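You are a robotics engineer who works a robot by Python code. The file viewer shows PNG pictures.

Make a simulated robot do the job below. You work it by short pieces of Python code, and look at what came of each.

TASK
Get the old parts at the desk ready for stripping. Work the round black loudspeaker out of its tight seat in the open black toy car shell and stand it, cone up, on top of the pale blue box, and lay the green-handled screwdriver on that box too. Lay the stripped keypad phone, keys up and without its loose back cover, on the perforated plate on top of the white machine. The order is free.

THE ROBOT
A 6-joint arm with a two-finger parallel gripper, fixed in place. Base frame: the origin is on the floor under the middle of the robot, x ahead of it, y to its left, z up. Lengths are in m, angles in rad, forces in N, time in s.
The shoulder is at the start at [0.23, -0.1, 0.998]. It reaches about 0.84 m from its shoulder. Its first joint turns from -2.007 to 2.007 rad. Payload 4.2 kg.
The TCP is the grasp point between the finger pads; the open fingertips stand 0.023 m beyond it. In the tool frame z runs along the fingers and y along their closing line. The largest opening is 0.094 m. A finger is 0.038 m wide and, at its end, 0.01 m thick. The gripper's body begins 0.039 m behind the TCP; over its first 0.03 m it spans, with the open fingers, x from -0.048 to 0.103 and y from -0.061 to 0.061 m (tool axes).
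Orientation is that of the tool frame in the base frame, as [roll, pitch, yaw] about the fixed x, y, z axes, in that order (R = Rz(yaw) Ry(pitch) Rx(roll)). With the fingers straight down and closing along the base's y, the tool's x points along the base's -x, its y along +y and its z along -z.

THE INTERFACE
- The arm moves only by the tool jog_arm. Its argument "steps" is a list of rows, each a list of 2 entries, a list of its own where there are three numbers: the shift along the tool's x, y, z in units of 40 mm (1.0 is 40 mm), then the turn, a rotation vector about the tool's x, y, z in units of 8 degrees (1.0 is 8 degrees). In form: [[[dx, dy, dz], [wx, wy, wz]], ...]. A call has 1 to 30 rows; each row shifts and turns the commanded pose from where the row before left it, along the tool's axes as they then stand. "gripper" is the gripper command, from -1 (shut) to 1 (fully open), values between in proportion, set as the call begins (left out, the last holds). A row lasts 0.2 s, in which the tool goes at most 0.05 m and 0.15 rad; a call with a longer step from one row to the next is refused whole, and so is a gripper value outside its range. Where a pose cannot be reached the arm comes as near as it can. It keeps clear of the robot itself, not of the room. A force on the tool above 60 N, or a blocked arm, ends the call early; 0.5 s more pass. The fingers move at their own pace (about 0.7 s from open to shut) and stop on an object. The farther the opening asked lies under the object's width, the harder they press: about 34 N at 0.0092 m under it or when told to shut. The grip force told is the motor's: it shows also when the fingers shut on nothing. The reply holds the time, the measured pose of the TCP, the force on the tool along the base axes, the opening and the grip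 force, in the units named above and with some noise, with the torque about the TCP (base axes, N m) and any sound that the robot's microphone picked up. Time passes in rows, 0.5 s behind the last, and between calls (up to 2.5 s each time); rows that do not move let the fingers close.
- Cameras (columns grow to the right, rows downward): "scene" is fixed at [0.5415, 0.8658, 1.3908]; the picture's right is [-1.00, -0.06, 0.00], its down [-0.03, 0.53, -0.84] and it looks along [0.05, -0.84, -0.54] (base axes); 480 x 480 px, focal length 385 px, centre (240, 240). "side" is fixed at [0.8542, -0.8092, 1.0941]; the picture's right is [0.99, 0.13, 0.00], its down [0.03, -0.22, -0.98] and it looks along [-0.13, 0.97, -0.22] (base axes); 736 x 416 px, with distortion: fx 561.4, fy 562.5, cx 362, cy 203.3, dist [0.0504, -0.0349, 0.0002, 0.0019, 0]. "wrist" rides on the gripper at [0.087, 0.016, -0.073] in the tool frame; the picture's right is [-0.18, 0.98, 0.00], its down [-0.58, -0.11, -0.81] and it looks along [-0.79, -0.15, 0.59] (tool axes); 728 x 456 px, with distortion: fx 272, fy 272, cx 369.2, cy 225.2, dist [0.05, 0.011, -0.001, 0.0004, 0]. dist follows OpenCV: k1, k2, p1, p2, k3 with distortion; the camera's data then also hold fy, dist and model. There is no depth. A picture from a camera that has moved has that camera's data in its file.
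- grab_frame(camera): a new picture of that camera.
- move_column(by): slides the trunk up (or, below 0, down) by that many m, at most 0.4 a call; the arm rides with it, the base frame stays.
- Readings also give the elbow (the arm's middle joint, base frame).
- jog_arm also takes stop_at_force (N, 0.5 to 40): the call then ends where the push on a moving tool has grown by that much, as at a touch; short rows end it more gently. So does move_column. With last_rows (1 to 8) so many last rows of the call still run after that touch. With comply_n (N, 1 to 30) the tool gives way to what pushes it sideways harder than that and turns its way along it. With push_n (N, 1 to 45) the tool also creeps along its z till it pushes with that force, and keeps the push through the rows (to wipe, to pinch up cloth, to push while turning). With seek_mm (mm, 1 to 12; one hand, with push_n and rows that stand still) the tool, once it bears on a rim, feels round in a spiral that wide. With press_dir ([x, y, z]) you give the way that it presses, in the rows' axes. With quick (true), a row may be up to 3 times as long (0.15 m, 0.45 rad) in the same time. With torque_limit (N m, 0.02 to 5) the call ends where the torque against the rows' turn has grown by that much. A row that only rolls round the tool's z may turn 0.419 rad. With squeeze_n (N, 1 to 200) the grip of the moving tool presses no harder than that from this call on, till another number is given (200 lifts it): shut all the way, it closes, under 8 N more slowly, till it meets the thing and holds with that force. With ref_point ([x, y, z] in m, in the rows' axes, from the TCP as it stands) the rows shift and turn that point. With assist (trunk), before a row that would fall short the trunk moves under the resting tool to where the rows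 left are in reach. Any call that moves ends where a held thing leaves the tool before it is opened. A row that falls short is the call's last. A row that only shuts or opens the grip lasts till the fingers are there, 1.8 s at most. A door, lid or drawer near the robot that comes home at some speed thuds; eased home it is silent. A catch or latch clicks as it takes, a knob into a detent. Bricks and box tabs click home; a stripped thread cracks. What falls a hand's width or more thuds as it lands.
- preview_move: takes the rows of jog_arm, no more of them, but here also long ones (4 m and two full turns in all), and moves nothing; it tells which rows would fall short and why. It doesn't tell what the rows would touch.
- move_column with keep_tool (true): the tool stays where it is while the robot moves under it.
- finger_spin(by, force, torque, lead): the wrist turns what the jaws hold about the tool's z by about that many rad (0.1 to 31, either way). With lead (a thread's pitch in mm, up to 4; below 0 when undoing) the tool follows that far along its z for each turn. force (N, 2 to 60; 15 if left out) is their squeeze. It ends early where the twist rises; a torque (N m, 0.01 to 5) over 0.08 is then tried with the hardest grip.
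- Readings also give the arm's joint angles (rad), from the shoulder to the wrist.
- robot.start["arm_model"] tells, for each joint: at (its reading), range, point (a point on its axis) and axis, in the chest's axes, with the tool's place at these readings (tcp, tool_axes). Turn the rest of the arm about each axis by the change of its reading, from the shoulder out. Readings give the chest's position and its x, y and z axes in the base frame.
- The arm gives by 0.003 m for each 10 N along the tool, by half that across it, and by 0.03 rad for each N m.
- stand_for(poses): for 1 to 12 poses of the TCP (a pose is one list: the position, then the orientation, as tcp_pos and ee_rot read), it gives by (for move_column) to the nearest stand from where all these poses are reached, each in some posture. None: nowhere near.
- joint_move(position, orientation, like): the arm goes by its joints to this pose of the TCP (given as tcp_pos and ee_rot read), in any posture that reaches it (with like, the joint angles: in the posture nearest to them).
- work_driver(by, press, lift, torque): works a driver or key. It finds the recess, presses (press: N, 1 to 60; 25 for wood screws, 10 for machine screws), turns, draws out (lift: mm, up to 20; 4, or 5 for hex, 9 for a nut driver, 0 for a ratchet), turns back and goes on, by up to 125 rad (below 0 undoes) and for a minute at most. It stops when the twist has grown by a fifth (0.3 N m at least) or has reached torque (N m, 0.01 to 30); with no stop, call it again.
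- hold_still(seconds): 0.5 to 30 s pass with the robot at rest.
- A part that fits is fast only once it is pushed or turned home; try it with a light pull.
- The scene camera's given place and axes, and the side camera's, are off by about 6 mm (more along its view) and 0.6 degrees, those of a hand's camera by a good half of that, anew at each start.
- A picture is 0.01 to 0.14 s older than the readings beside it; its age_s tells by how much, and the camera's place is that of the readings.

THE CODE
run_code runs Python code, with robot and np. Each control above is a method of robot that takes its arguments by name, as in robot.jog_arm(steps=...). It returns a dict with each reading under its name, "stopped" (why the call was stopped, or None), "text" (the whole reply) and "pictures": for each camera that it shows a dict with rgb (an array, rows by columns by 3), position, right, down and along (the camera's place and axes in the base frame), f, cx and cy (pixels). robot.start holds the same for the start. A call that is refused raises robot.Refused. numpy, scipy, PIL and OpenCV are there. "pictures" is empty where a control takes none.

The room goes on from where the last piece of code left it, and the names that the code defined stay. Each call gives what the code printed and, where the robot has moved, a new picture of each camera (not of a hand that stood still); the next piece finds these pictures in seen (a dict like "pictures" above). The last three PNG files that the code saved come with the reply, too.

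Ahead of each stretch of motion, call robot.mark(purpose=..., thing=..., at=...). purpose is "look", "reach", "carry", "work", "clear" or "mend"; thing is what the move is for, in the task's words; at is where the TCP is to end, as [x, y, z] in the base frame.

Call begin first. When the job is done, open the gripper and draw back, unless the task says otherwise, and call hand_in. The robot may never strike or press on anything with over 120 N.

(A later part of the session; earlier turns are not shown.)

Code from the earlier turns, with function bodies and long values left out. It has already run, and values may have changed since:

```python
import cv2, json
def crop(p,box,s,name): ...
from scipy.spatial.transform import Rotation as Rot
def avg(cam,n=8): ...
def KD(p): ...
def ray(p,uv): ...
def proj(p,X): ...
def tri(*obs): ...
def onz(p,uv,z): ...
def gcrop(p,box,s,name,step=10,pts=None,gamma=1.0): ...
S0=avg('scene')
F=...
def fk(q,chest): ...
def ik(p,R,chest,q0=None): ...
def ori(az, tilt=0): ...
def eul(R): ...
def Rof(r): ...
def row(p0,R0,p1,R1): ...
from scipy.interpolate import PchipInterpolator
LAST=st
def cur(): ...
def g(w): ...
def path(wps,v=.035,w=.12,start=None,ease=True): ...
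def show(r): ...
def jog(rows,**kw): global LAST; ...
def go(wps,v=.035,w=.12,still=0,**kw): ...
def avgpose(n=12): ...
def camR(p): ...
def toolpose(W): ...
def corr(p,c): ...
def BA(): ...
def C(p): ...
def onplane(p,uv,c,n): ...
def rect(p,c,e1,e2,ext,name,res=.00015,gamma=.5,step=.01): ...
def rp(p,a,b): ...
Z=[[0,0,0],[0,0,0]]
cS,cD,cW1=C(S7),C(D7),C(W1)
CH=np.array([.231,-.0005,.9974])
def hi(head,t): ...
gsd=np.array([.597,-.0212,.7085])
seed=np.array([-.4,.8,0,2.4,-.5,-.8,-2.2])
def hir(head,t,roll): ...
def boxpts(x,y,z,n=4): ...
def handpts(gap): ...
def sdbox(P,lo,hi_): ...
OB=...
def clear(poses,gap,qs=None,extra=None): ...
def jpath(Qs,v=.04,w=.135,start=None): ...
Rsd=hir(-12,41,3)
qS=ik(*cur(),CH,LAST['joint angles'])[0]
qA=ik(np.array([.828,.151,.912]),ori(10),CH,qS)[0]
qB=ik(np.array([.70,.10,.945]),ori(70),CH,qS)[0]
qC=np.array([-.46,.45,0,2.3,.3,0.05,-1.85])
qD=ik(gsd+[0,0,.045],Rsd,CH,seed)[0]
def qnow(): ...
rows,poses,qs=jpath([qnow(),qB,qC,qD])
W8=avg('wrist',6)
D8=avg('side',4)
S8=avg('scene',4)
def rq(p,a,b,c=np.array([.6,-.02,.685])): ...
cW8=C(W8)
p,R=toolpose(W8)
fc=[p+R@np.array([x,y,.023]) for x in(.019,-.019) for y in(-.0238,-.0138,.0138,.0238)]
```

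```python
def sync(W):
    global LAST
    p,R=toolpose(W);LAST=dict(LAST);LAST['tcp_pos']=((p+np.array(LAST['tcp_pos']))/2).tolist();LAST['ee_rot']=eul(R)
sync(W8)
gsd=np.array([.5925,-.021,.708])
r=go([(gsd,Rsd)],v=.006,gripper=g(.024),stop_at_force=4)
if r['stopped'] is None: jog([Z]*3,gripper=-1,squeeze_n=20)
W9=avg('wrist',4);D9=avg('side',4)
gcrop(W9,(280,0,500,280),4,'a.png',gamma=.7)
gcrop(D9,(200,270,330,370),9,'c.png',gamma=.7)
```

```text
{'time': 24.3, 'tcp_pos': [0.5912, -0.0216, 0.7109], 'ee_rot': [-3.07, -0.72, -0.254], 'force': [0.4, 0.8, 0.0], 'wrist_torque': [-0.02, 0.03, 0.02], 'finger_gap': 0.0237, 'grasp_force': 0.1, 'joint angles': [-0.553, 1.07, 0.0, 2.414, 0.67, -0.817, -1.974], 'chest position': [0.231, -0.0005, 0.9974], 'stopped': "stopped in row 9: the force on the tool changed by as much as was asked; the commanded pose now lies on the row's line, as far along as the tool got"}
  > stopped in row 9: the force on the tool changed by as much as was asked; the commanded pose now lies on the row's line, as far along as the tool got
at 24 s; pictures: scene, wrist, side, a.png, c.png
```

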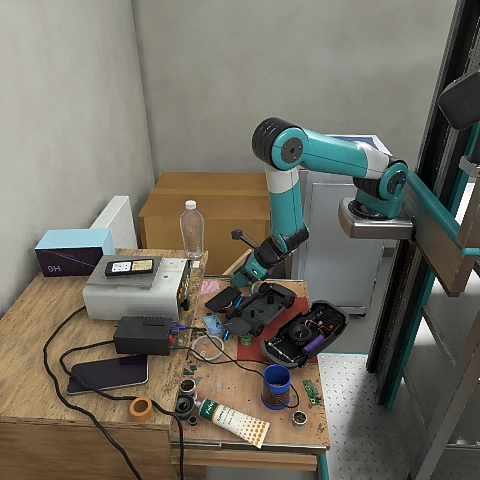

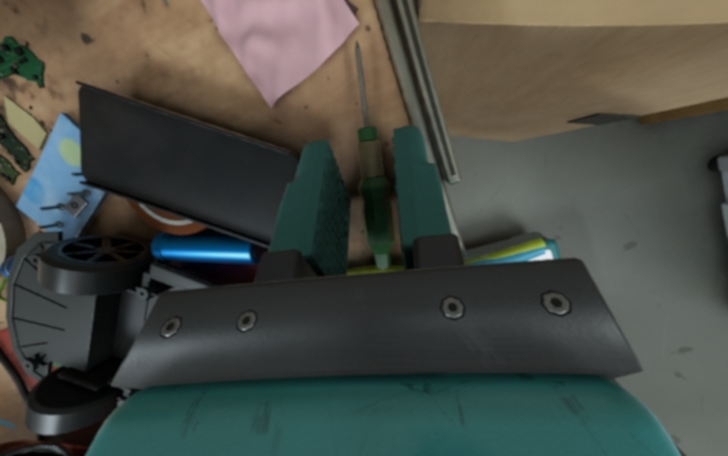

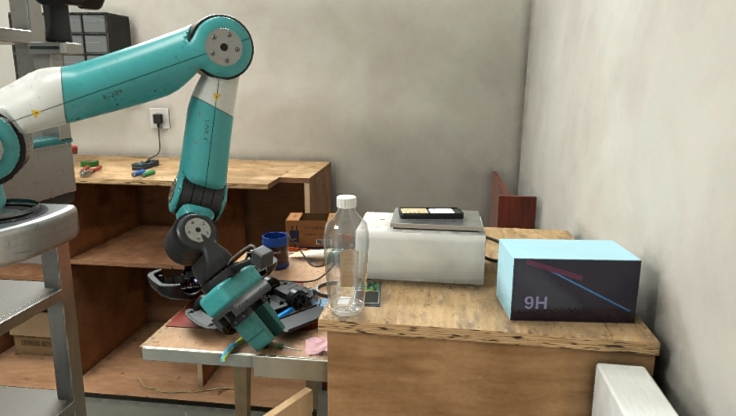

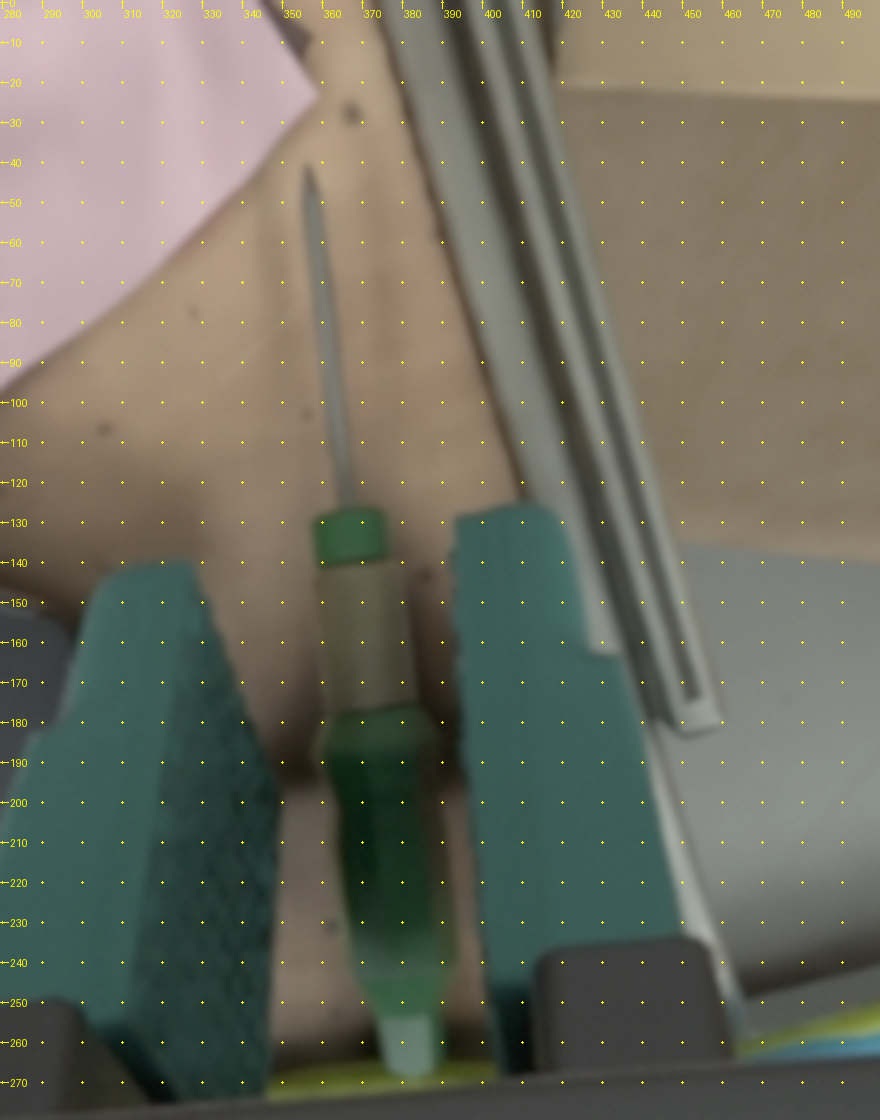

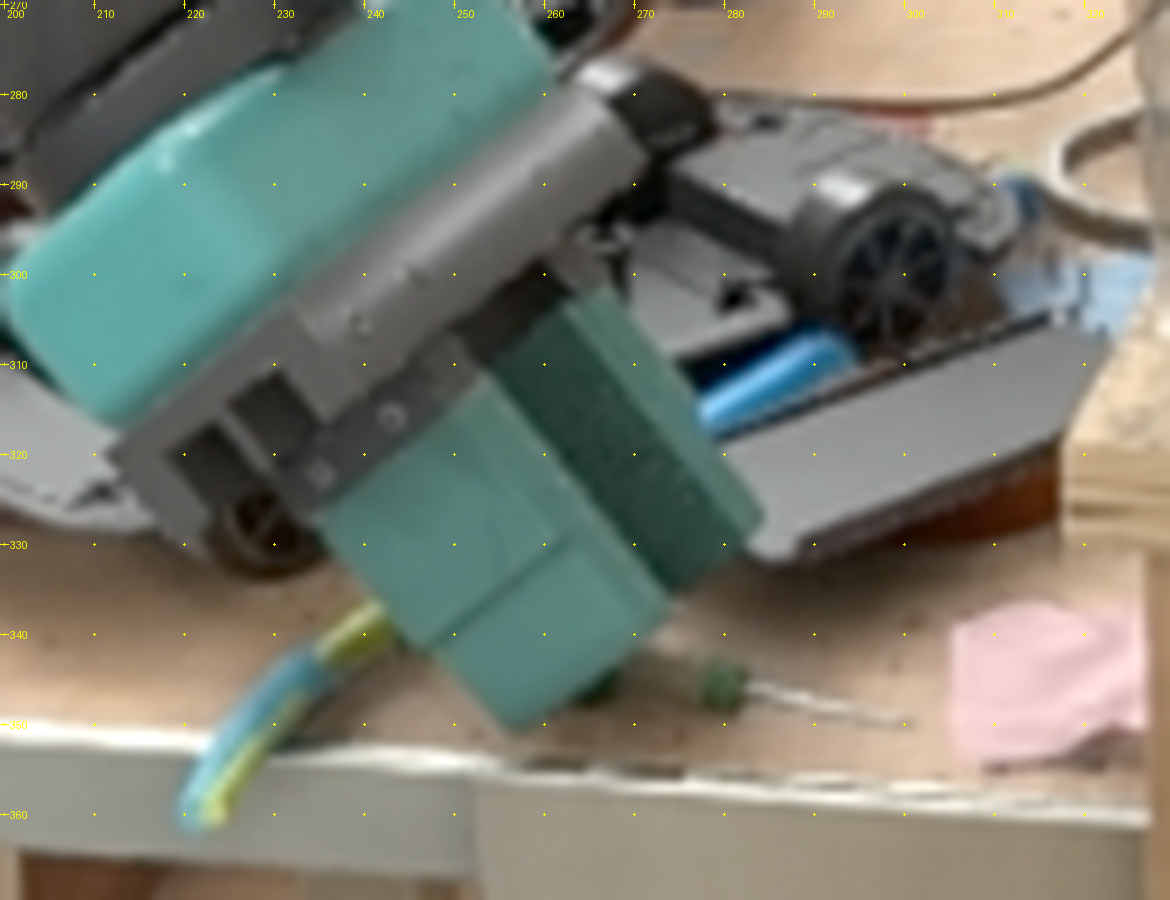

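```python
def shift(a,b,box):
    A=cv2.cvtColor(a['rgb'],cv2.COLOR_RGB2GRAY)[box[1]:box[3],box[0]:box[2]].astype(np.float32);B=cv2.cvtColor(b['rgb'],cv2.COLOR_RGB2GRAY)[box[1]:box[3],box[0]:box[2]].astype(np.float32)
    return cv2.findTransformECC(A,B,np.eye(2,3,dtype=np.float32),cv2.MOTION_TRANSLATION)[1][:,2].round(2)
print('chassis shift px',shift(D8,D9,(288,284,312,305)),shift(S8,S9,(235,315,265,340)))
jog([Z]*3,gripper=-1,squeeze_n=20)
W10=avg('wrist',4)
gcrop(W10,(280,0,500,280),4,'a.png',gamma=.7)
if LAST['finger_gap']>.008:
    robot.mark(purpose='carry',thing='green-handled screwdriver',at=[.992,.034,.882])
    p,R=cur()
    go([(p+[.004,-.002,.006],R),(p+[.007,-.002,.03],R)],v=.008)
    W11=avg('wrist',4);D11=avg('side',4)
    gcrop(W11,(280,0,500,280),4,'b.png',gamma=.7)
    gcrop(D11,(200,270,330,370),9,'c.png',gamma=.7)
```

```text
Traceback (most recent call last):
  File "code29", line 5, in <module>
    print('chassis shift px',shift(D8,D9,(288,284,312,305)),shift(S8,S9,(235,315,265,340)))
                                                                     ^^
NameError: name 'S9' is not defined
at 24 s; pictures: none, as the robot has not moved
```

```python
S9=avg('scene',4)
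print('chassis shift px',shift(D8,D9,(288,284,312,305)),shift(S8,S9,(235,315,265,340)))
jog([Z]*3,gripper=-1,squeeze_n=20)
W10=avg('wrist',4)
gcrop(W10,(280,0,500,280),4,'a.png',gamma=.7)
if LAST['finger_gap']>.008:
    robot.mark(purpose='carry',thing='green-handled screwdriver',at=[.992,.034,.882])
    p,R=cur()
    go([(p+[.004,-.002,.006],R),(p+[.007,-.002,.03],R)],v=.008)
    W11=avg('wrist',4);D11=avg('side',4)
    gcrop(W11,(280,0,500,280),4,'b.png',gamma=.7)
    gcrop(D11,(200,270,330,370),9,'c.png',gamma=.7)
```

```text
chassis shift px [-0.25  0.15] [-0.06  0.1 ]
{'time': 25.6, 'tcp_pos': [0.5912, -0.0218, 0.7105], 'ee_rot': [-3.07, -0.719, -0.26], 'force': [0.4, 0.2, 0.5], 'wrist_torque': [-0.02, 0.0, -0.04], 'finger_gap': 0.0138, 'grasp_force': 17.1, 'joint angles': [-0.555, 1.072, 0.0, 2.412, 0.674, -0.812, -1.965], 'chest position': [0.231, -0.0005, 0.9974], 'stopped': None}
  > mean force: [-0.05, 0.15, 0.18]
{'time': 27.0, 'tcp_pos': [0.5989, -0.0225, 0.7416], 'ee_rot': [-3.07, -0.719, -0.258], 'force': [0.3, 0.5, -0.2], 'wrist_torque': [-0.03, 0.0, -0.01], 'finger_gap': 0.0138, 'grasp_force': 17.6, 'joint angles': [-0.518, 0.955, 0.0, 2.44, 0.6, -0.759, -2.084], 'chest position': [0.231, -0.0006, 0.9974], 'stopped': None}
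at 27 s; pictures: scene, wrist, side, a.png, b.png, c.png
```

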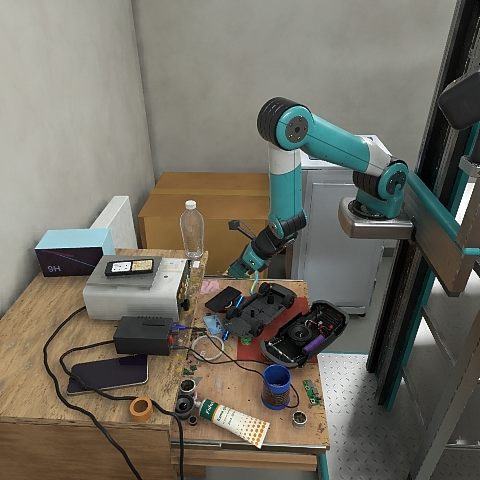

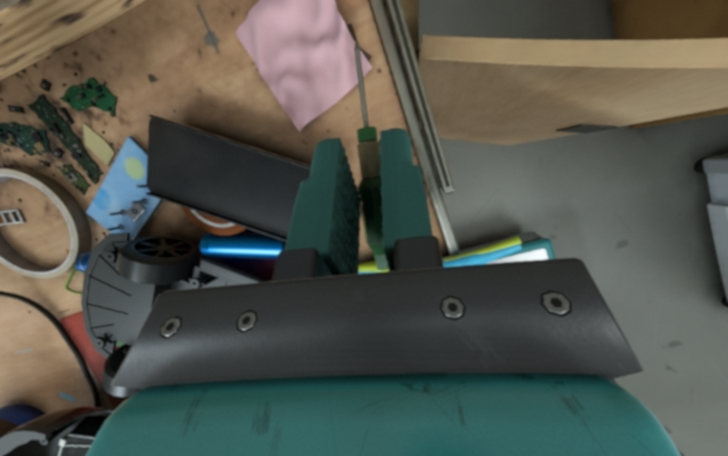

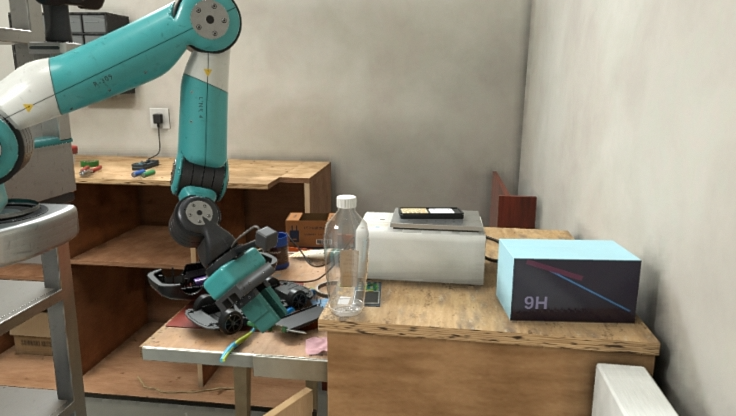

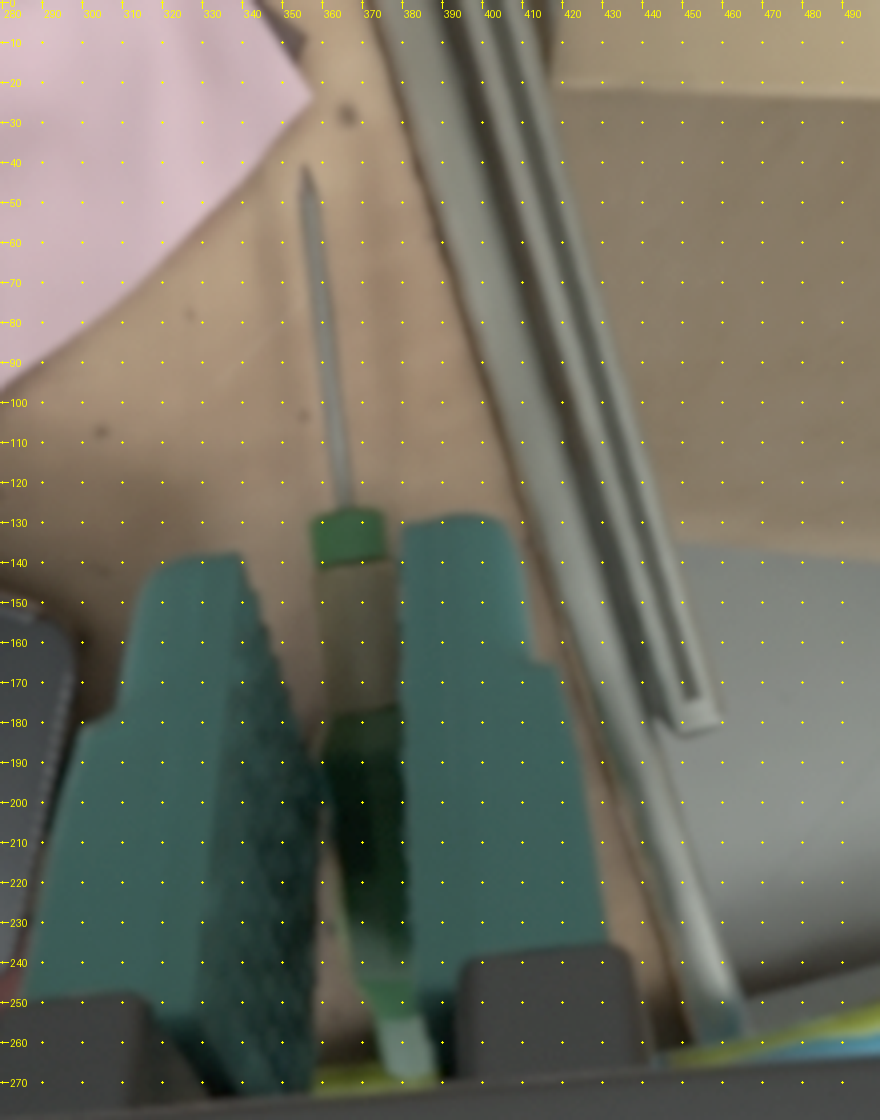

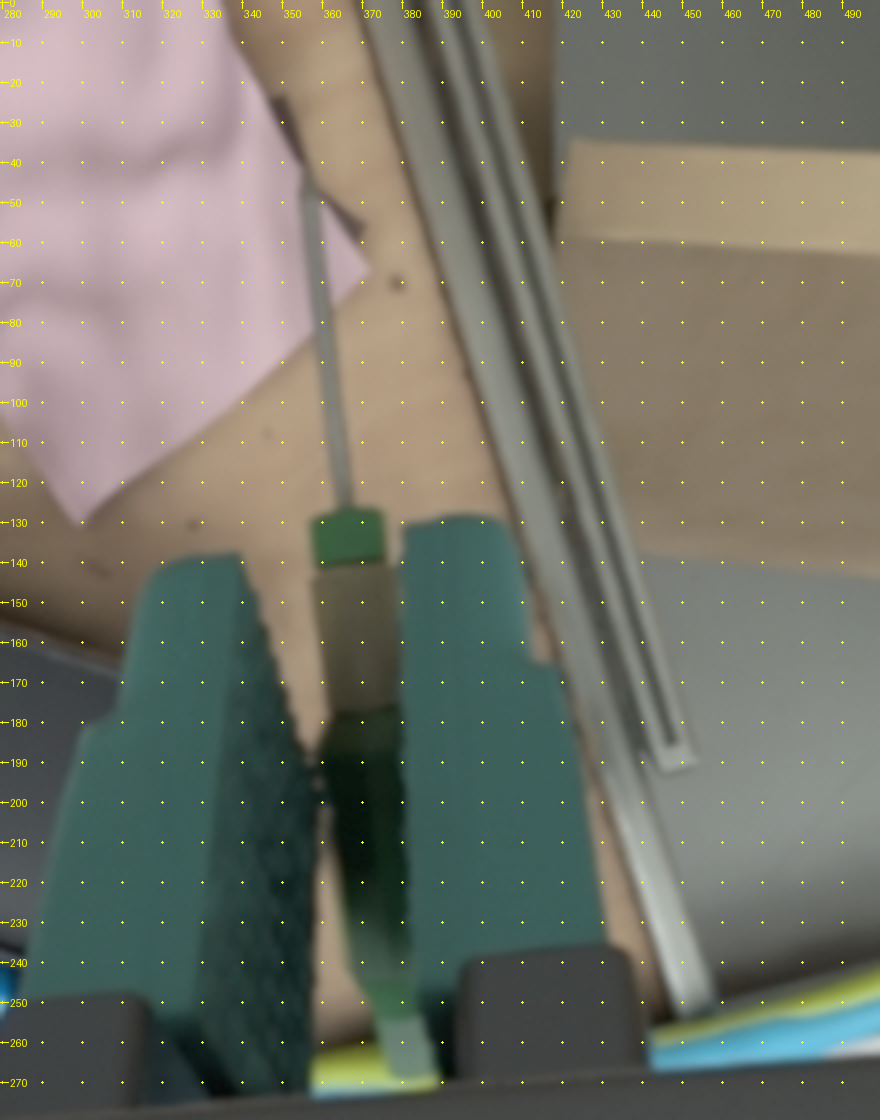

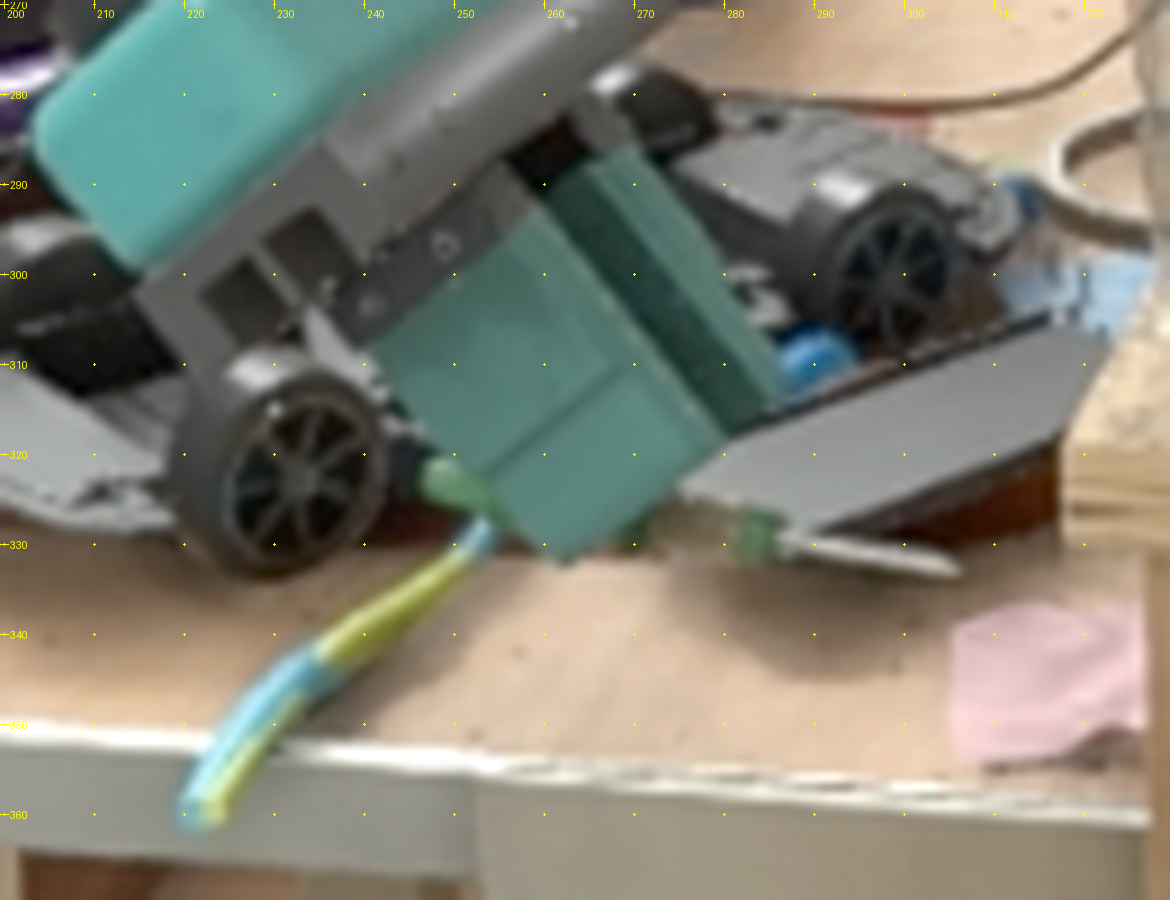

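```python
Rpl=hir(0,41,5.5)
ppl=np.array([.992,.0335,.883])
sdpts=np.array([Rsd.T@np.array([a*np.cos(np.radians(-12)),a*np.sin(np.radians(-12)),-.034]) for a in np.linspace(-.033,.07,8)])
qE=ik(ppl+[0,0,.016],Rpl,CH,[-.2,1.3,0,.5,.0,.6,-2.9])[0]
qE0=ik(ppl+[-.045,.004,.055],Rpl,CH,qE)[0]
q1=np.array([-.56,.45,0,2.5,.45,-.45,-2.35])
q2=np.array([-.40,.36,0,2.05,.2,0.03,-2.8])
rows,poses,qs=jpath([qnow(),q1,q2,qE0,qE],v=.035)
print(len(rows),clear(poses,.014,qs,sdpts));
for (p,R),q in zip(poses,qs): print(p.round(3),q.round(2),R[:,2].round(2))
print(robot.preview_move(steps=rows)['text'])
```

```text
20 {'bottle': (0.017, 3), 'machine': (0.058, 19), 'desk': (0.006, 2), 'box': (0.016, 20), 'cup': (0.251, 2), 'psu': (0.206, 8)}
[ 0.599 -0.022  0.742] [-0.52  0.95  0.    2.45  0.6  -0.76 -2.08] [ 0.65 -0.1  -0.75]
[ 0.602 -0.017  0.757] [-0.53  0.9   0.    2.46  0.6  -0.75 -2.09] [ 0.67 -0.09 -0.74]
[ 0.609 -0.007  0.788] [-0.54  0.8   0.    2.47  0.58 -0.71 -2.12] [ 0.69 -0.07 -0.72]
[0.614 0.001 0.819] [-0.55  0.69  0.    2.49  0.55 -0.66 -2.16] [ 0.72 -0.05 -0.7 ]
[0.616 0.009 0.852] [-0.56  0.58  0.    2.5   0.52 -0.59 -2.22] [ 0.73 -0.03 -0.68]
[0.609 0.015 0.88 ] [-0.56  0.45  0.    2.5   0.45 -0.46 -2.34] [ 0.7  -0.02 -0.71]
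[0.621 0.026 0.893] [-0.52  0.4   0.    2.41  0.36 -0.28 -2.52] [ 0.65 -0.01 -0.76]
[0.647 0.035 0.912] [-0.48  0.38  0.    2.31  0.3  -0.18 -2.63] [ 0.64  0.01 -0.77]
[0.671 0.042 0.933] [-0.45  0.37  0.    2.21  0.25 -0.09 -2.71] [ 0.64  0.03 -0.77]
[0.695 0.047 0.956] [-0.42  0.36  0.    2.12  0.22 -0.02 -2.77] [ 0.65  0.05 -0.76]
[0.719 0.05  0.979] [-0.39  0.36  0.    2.03  0.2   0.04 -2.81] [ 0.66  0.07 -0.75]
[0.745 0.051 0.999] [-0.37  0.38  0.    1.92  0.17  0.1  -2.83] [ 0.68  0.08 -0.73]
[0.777 0.052 1.01 ] [-0.34  0.43  0.    1.8   0.15  0.16 -2.86] [ 0.68  0.08 -0.73]
[0.81  0.051 1.008] [-0.31  0.51  0.    1.67  0.13  0.21 -2.88] [ 0.68  0.08 -0.73]
[0.841 0.049 0.998] [-0.28  0.6   0.    1.54  0.11  0.26 -2.9 ] [ 0.67  0.08 -0.73]
[0.871 0.046 0.984] [-0.26  0.7   0.    1.41  0.1   0.3  -2.91] [ 0.67  0.08 -0.74]
[0.899 0.043 0.966] [-0.24  0.8   0.    1.27  0.09  0.35 -2.93] [ 0.66  0.08 -0.75]
[0.927 0.04  0.949] [-0.23  0.91  0.    1.11  0.08  0.4  -2.94] [ 0.66  0.07 -0.75]
[0.956 0.037 0.933] [-0.21  1.04  0.    0.91  0.08  0.48 -2.95] [ 0.66  0.07 -0.75]
[0.982 0.035 0.912] [-0.2   1.19  0.    0.65  0.07  0.58 -2.97] [ 0.66  0.07 -0.75]
[0.992 0.034 0.899] [-0.19  1.28  0.    0.51  0.07  0.64 -2.97] [ 0.66  0.07 -0.75]
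every row is in reach
at 27 s; pictures: scene, wrist, side
```

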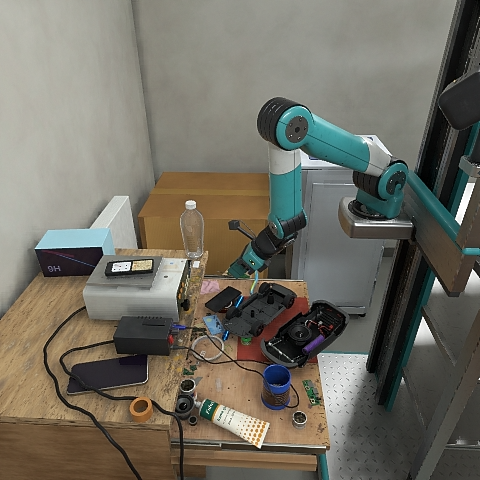

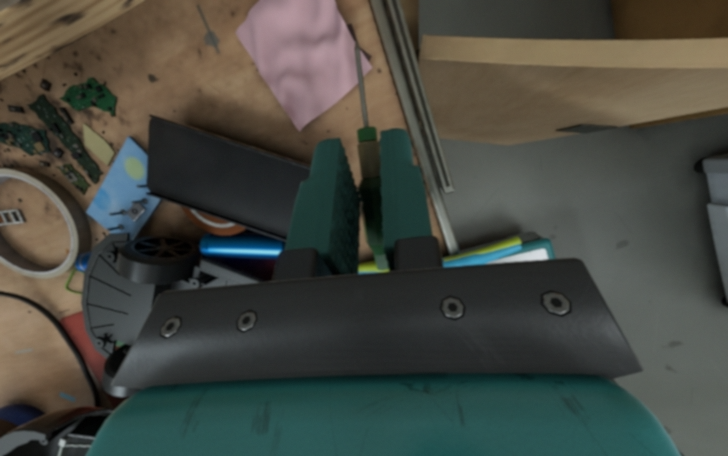

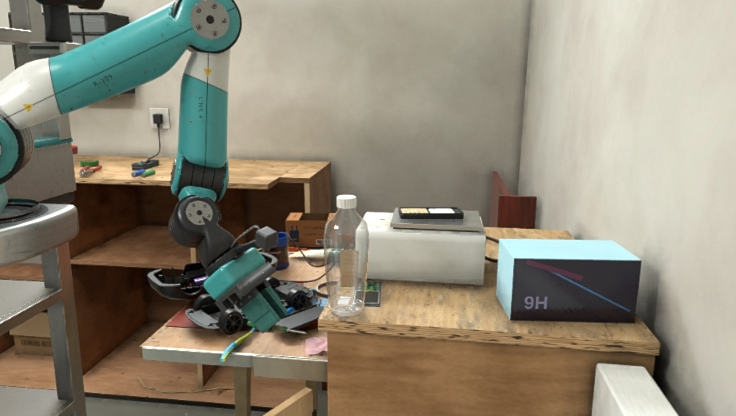

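```python
q1=ik(np.array([.59,.008,.83]),hir(-8,37,3),CH,q1)[0]
q2=np.array([-.43,.44,0,2.06,.22,-.02,-2.76])
q3=ik(np.array([.83,.052,.96]),hir(-1,39,5.5),CH,[-.29,.6,0,1.55,.12,.25,-2.9])[0]
rows,poses,qs=jpath([qnow(),q1,q2,q3,qE0,qE],v=.033)
cl=clear(poses,.014,qs,sdpts);print(len(rows),cl)
for (p,R),q in zip(poses,qs): print(p.round(3),q.round(2),R[:,2].round(2))
t=robot.preview_move(steps=rows)['text'];print(t)
if cl['desk'][0]>.014 and cl['bottle'][0]>.022 and cl['machine'][0]>.025 and t.startswith('every'):
    jog(rows)
    W12=avg('wrist',6);D12=avg('side',4);S12=avg('scene',4)
    rect(C(W12),np.array([1.0,.02,.849]),np.array([1.,0,0]),np.array([0,1.,0]),(.15,.09),'a.png',gamma=.8,res=.00025)
    gcrop(D12,(460,160,660,280),6,'b.png',gamma=.8)
```

```text
19 {'bottle': (0.033, 2), 'machine': (0.041, 8), 'desk': (0.02, 2), 'box': (0.016, 19), 'cup': (0.246, 5), 'psu': (0.185, 8)}
[ 0.599 -0.022  0.742] [-0.52  0.95  0.    2.45  0.6  -0.76 -2.08] [ 0.65 -0.1  -0.75]
[ 0.597 -0.019  0.757] [-0.53  0.89  0.    2.47  0.57 -0.72 -2.12] [ 0.65 -0.1  -0.76]
[ 0.597 -0.009  0.788] [-0.53  0.76  0.    2.49  0.51 -0.63 -2.2 ] [ 0.64 -0.08 -0.76]
[0.595 0.003 0.818] [-0.53  0.63  0.    2.5   0.44 -0.54 -2.3 ] [ 0.63 -0.05 -0.78]
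[0.591 0.014 0.838] [-0.53  0.53  0.    2.48  0.35 -0.36 -2.46] [ 0.57 -0.04 -0.82]
[0.614 0.028 0.857] [-0.51  0.49  0.    2.39  0.31 -0.26 -2.56] [ 0.57 -0.02 -0.82]
[0.638 0.038 0.876] [-0.49  0.47  0.    2.31  0.28 -0.2  -2.62] [ 0.58  0.   -0.81]
[0.663 0.047 0.895] [-0.47  0.45  0.    2.23  0.26 -0.14 -2.68] [ 0.6   0.02 -0.8 ]
[0.687 0.053 0.916] [-0.45  0.44  0.    2.15  0.24 -0.08 -2.72] [ 0.62  0.04 -0.78]
[0.71  0.059 0.937] [-0.43  0.44  0.    2.06  0.22 -0.02 -2.76] [ 0.64  0.05 -0.77]
[0.738 0.061 0.953] [-0.4   0.46  0.    1.95  0.19  0.05 -2.79] [ 0.64  0.06 -0.77]
[0.77  0.059 0.958] [-0.36  0.52  0.    1.83  0.17  0.12 -2.82] [ 0.64  0.06 -0.77]
[0.802 0.055 0.958] [-0.33  0.58  0.    1.7   0.15  0.19 -2.84] [ 0.63  0.06 -0.77]
[0.834 0.051 0.96 ] [-0.3   0.65  0.    1.56  0.13  0.25 -2.87] [ 0.63  0.06 -0.77]
[0.866 0.048 0.96 ] [-0.27  0.73  0.    1.42  0.11  0.3  -2.89] [ 0.64  0.07 -0.77]
[0.898 0.043 0.955] [-0.25  0.82  0.    1.27  0.09  0.35 -2.92] [ 0.64  0.07 -0.76]
[0.928 0.039 0.945] [-0.23  0.92  0.    1.1   0.08  0.41 -2.94] [ 0.65  0.07 -0.76]
[0.958 0.036 0.932] [-0.21  1.04  0.    0.89  0.07  0.48 -2.96] [ 0.66  0.07 -0.75]
[0.983 0.035 0.912] [-0.2   1.19  0.    0.65  0.07  0.58 -2.97] [ 0.66  0.07 -0.75]
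[0.992 0.034 0.899] [-0.19  1.28  0.    0.5   0.07  0.64 -2.97] [ 0.66  0.07 -0.75]
every row is in reach
{'time': 31.3, 'tcp_pos': [0.9919, 0.0355, 0.8981], 'ee_rot': [-3.011, -0.709, -0.089], 'force': [1.0, 0.3, -1.0], 'wrist_torque': [0.0, 0.05, -0.01], 'finger_gap': 0.0138, 'grasp_force': 17.6, 'joint angles': [-0.195, 1.314, 0.0, 0.436, 0.073, 0.674, -2.972], 'chest position': [0.231, -0.0005, 0.9975], 'stopped': None}
at 31 s; pictures: scene, wrist, side, a.png, b.png
```

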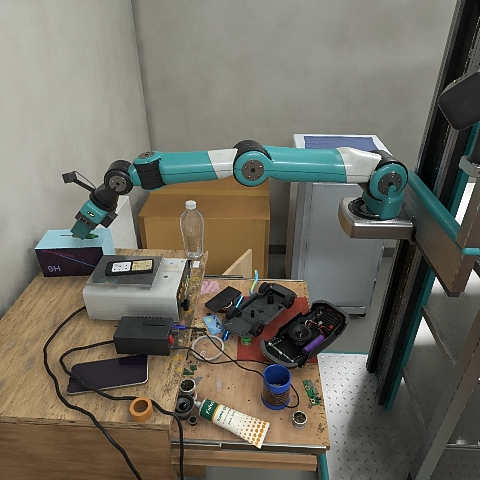

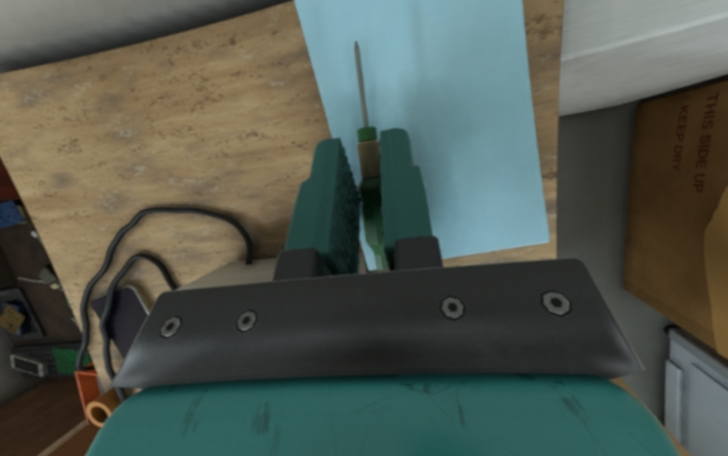

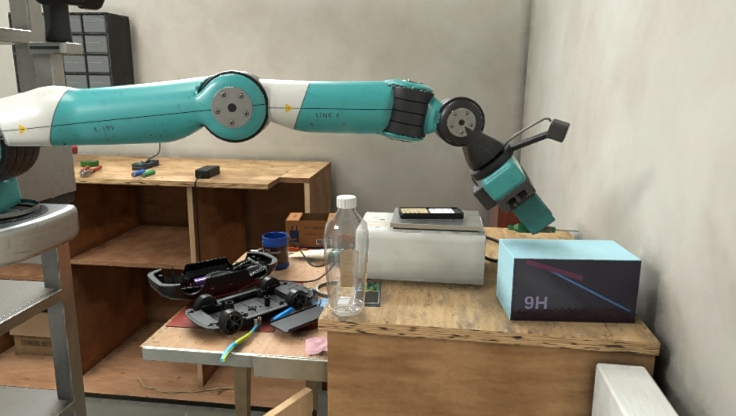

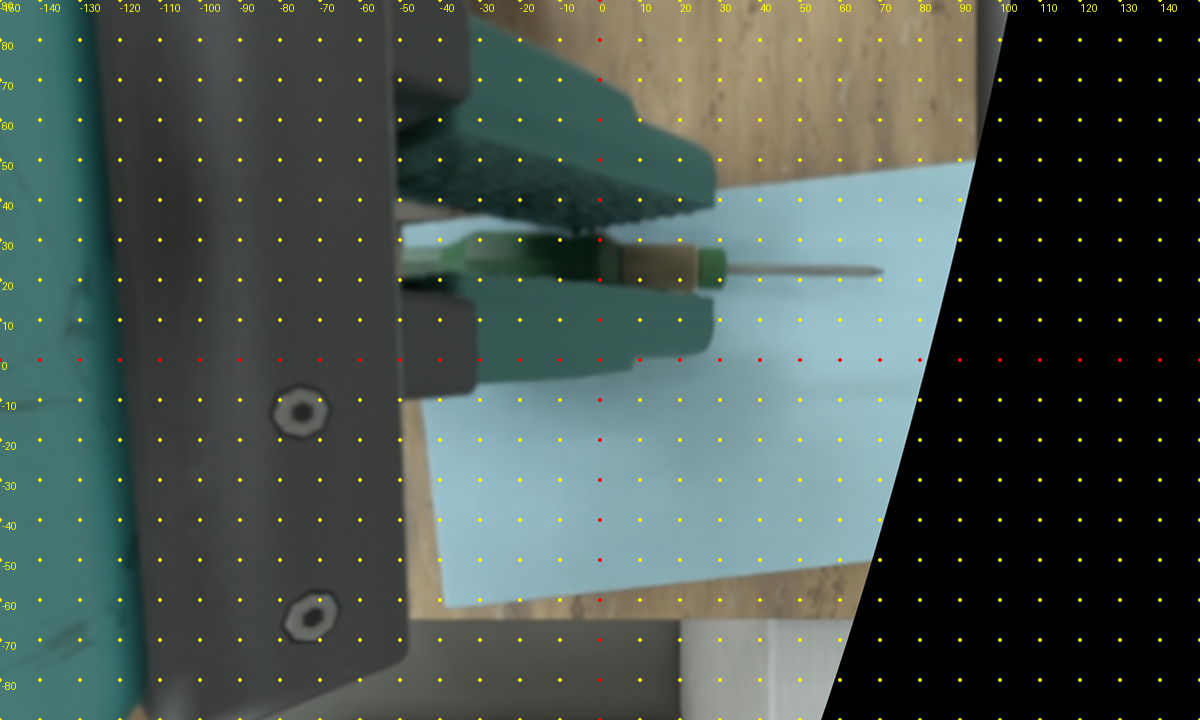

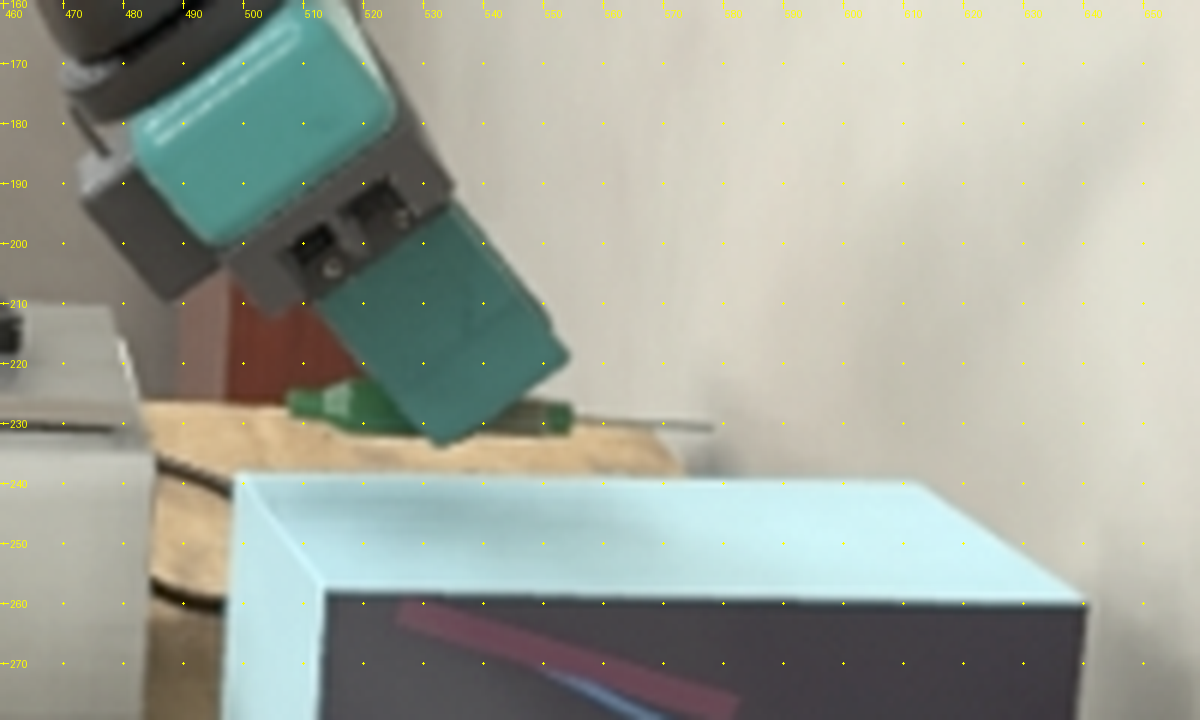

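```python
sync(W12)
r=go([([.992,.0345,.878],Rpl)],v=.0025,stop_at_force=3.5)
W13=avg('wrist',4);D13=avg('side',4)
gcrop(D13,(460,160,660,280),6,'b.png',gamma=.8)
```

```text
{'time': 33.5, 'tcp_pos': [0.991, 0.0345, 0.8846], 'ee_rot': [-3.024, -0.712, -0.081], 'force': [-0.5, 0.0, 0.9], 'wrist_torque': [0.02, -0.03, 0.02], 'finger_gap': 0.0138, 'grasp_force': 17.1, 'joint angles': [-0.197, 1.307, 0.0, 0.499, 0.08, 0.618, -2.978], 'chest position': [0.231, -0.0005, 0.9974], 'stopped': "stopped in row 9: the force on the tool changed by as much as was asked; the commanded pose now lies on the row's line, as far along as the tool got"}
  > stopped in row 9: the force on the tool changed by as much as was asked; the commanded pose now lies on the row's line, as far along as the tool got
at 34 s; pictures: scene, wrist, side, b.png
```

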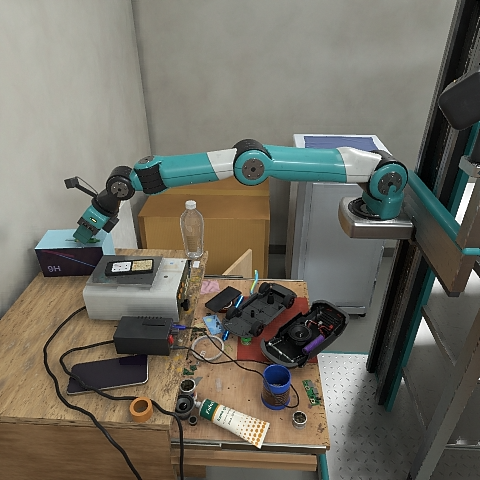

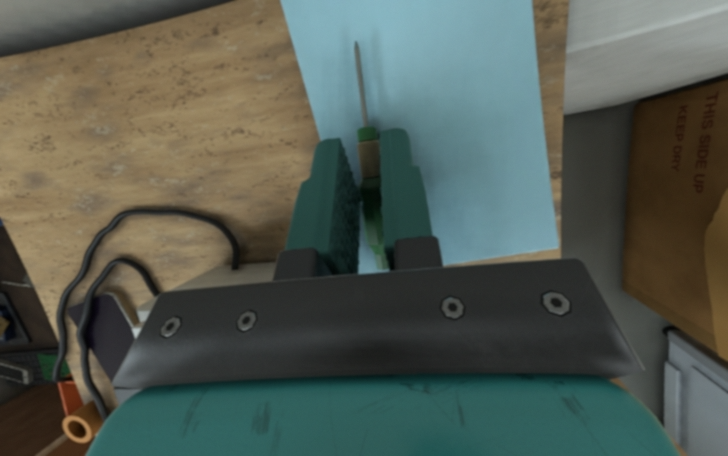

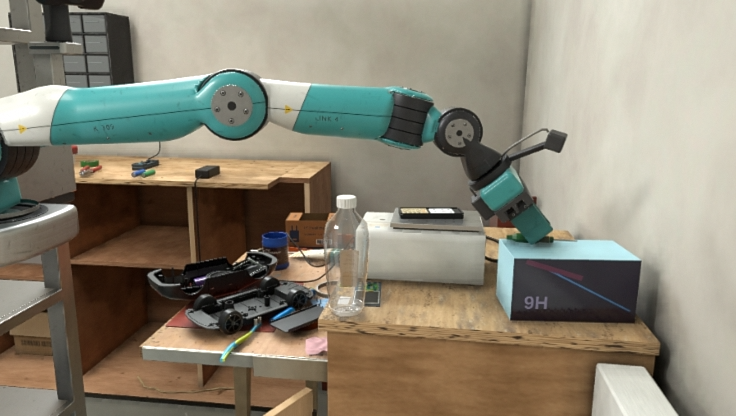

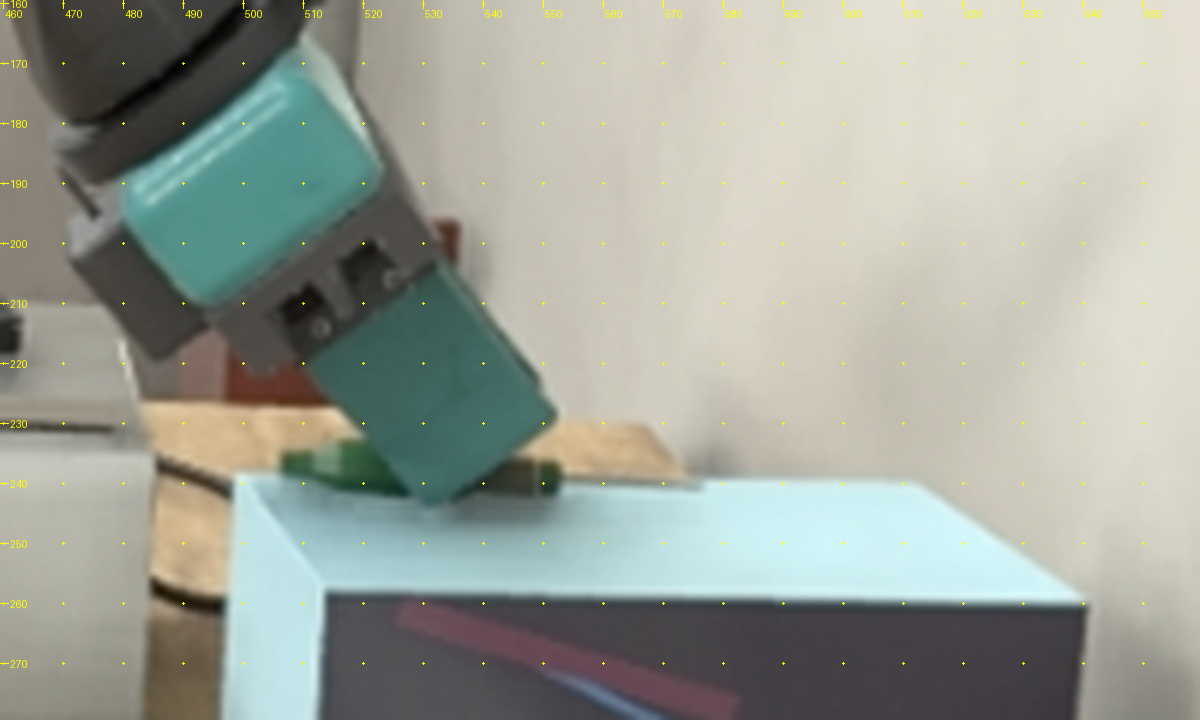

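```python
robot.mark(purpose='clear',thing='green-handled screwdriver',at=[.975,.034,.915])
p,R=cur()
rows,_=path([([.975,.034,.915],R)],v=.014,start=(p-[0,0,.0006],R))
jog([row(p,R,p-[0,0,.0006],R),Z]+rows,gripper=g(.023))
W14=avg('wrist',4);D14=avg('side',8);S14=avg('scene',12)
rect(C(W14),np.array([1.0,.02,.852]),np.array([1.,0,0]),np.array([0,1.,0]),(.15,.09),'a.png',gamma=.8,res=.00025)
cS,cD=C(S14),C(D14)
SH={k:tri((cS,F[k]['S']),(cD,F[k]['D'])) for k in('shellA','shellB','shellC','shellD')};print(SH)
print('shell moved?',shift(S0,S14,(260,295,350,370)))
gcrop(S14,(275,310,330,360),20,'b.png',gamma=.5,step=5)
gcrop(D14,(180,250,260,300),14,'c.png',gamma=.5,step=5)
```

```text
{'time': 35.3, 'tcp_pos': [0.9758, 0.0332, 0.9144], 'ee_rot': [-3.025, -0.712, -0.072], 'force': [0.4, -0.3, 0.0], 'wrist_torque': [0.01, -0.03, 0.01], 'finger_gap': 0.0228, 'grasp_force': 0.1, 'joint angles': [-0.197, 1.157, 0.0, 0.721, 0.07, 0.546, -2.974], 'chest position': [0.231, -0.0005, 0.9974], 'stopped': None}
{'shellA': (array([0.4326, 0.1369, 0.7249]), [0.0001, 0.0001]), 'shellB': (array([0.4897, 0.1988, 0.7225]), [0.0008, 0.0008]), 'shellC': (array([0.3628, 0.2041, 0.7258]), [0.0002, 0.0002]), 'shellD': (array([0.4235, 0.2668, 0.7231]), [0.0026, 0.0026])}
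shell moved? [-0.01  0.02]
at 35 s; pictures: scene, wrist, side, a.png, b.png, c.png
```

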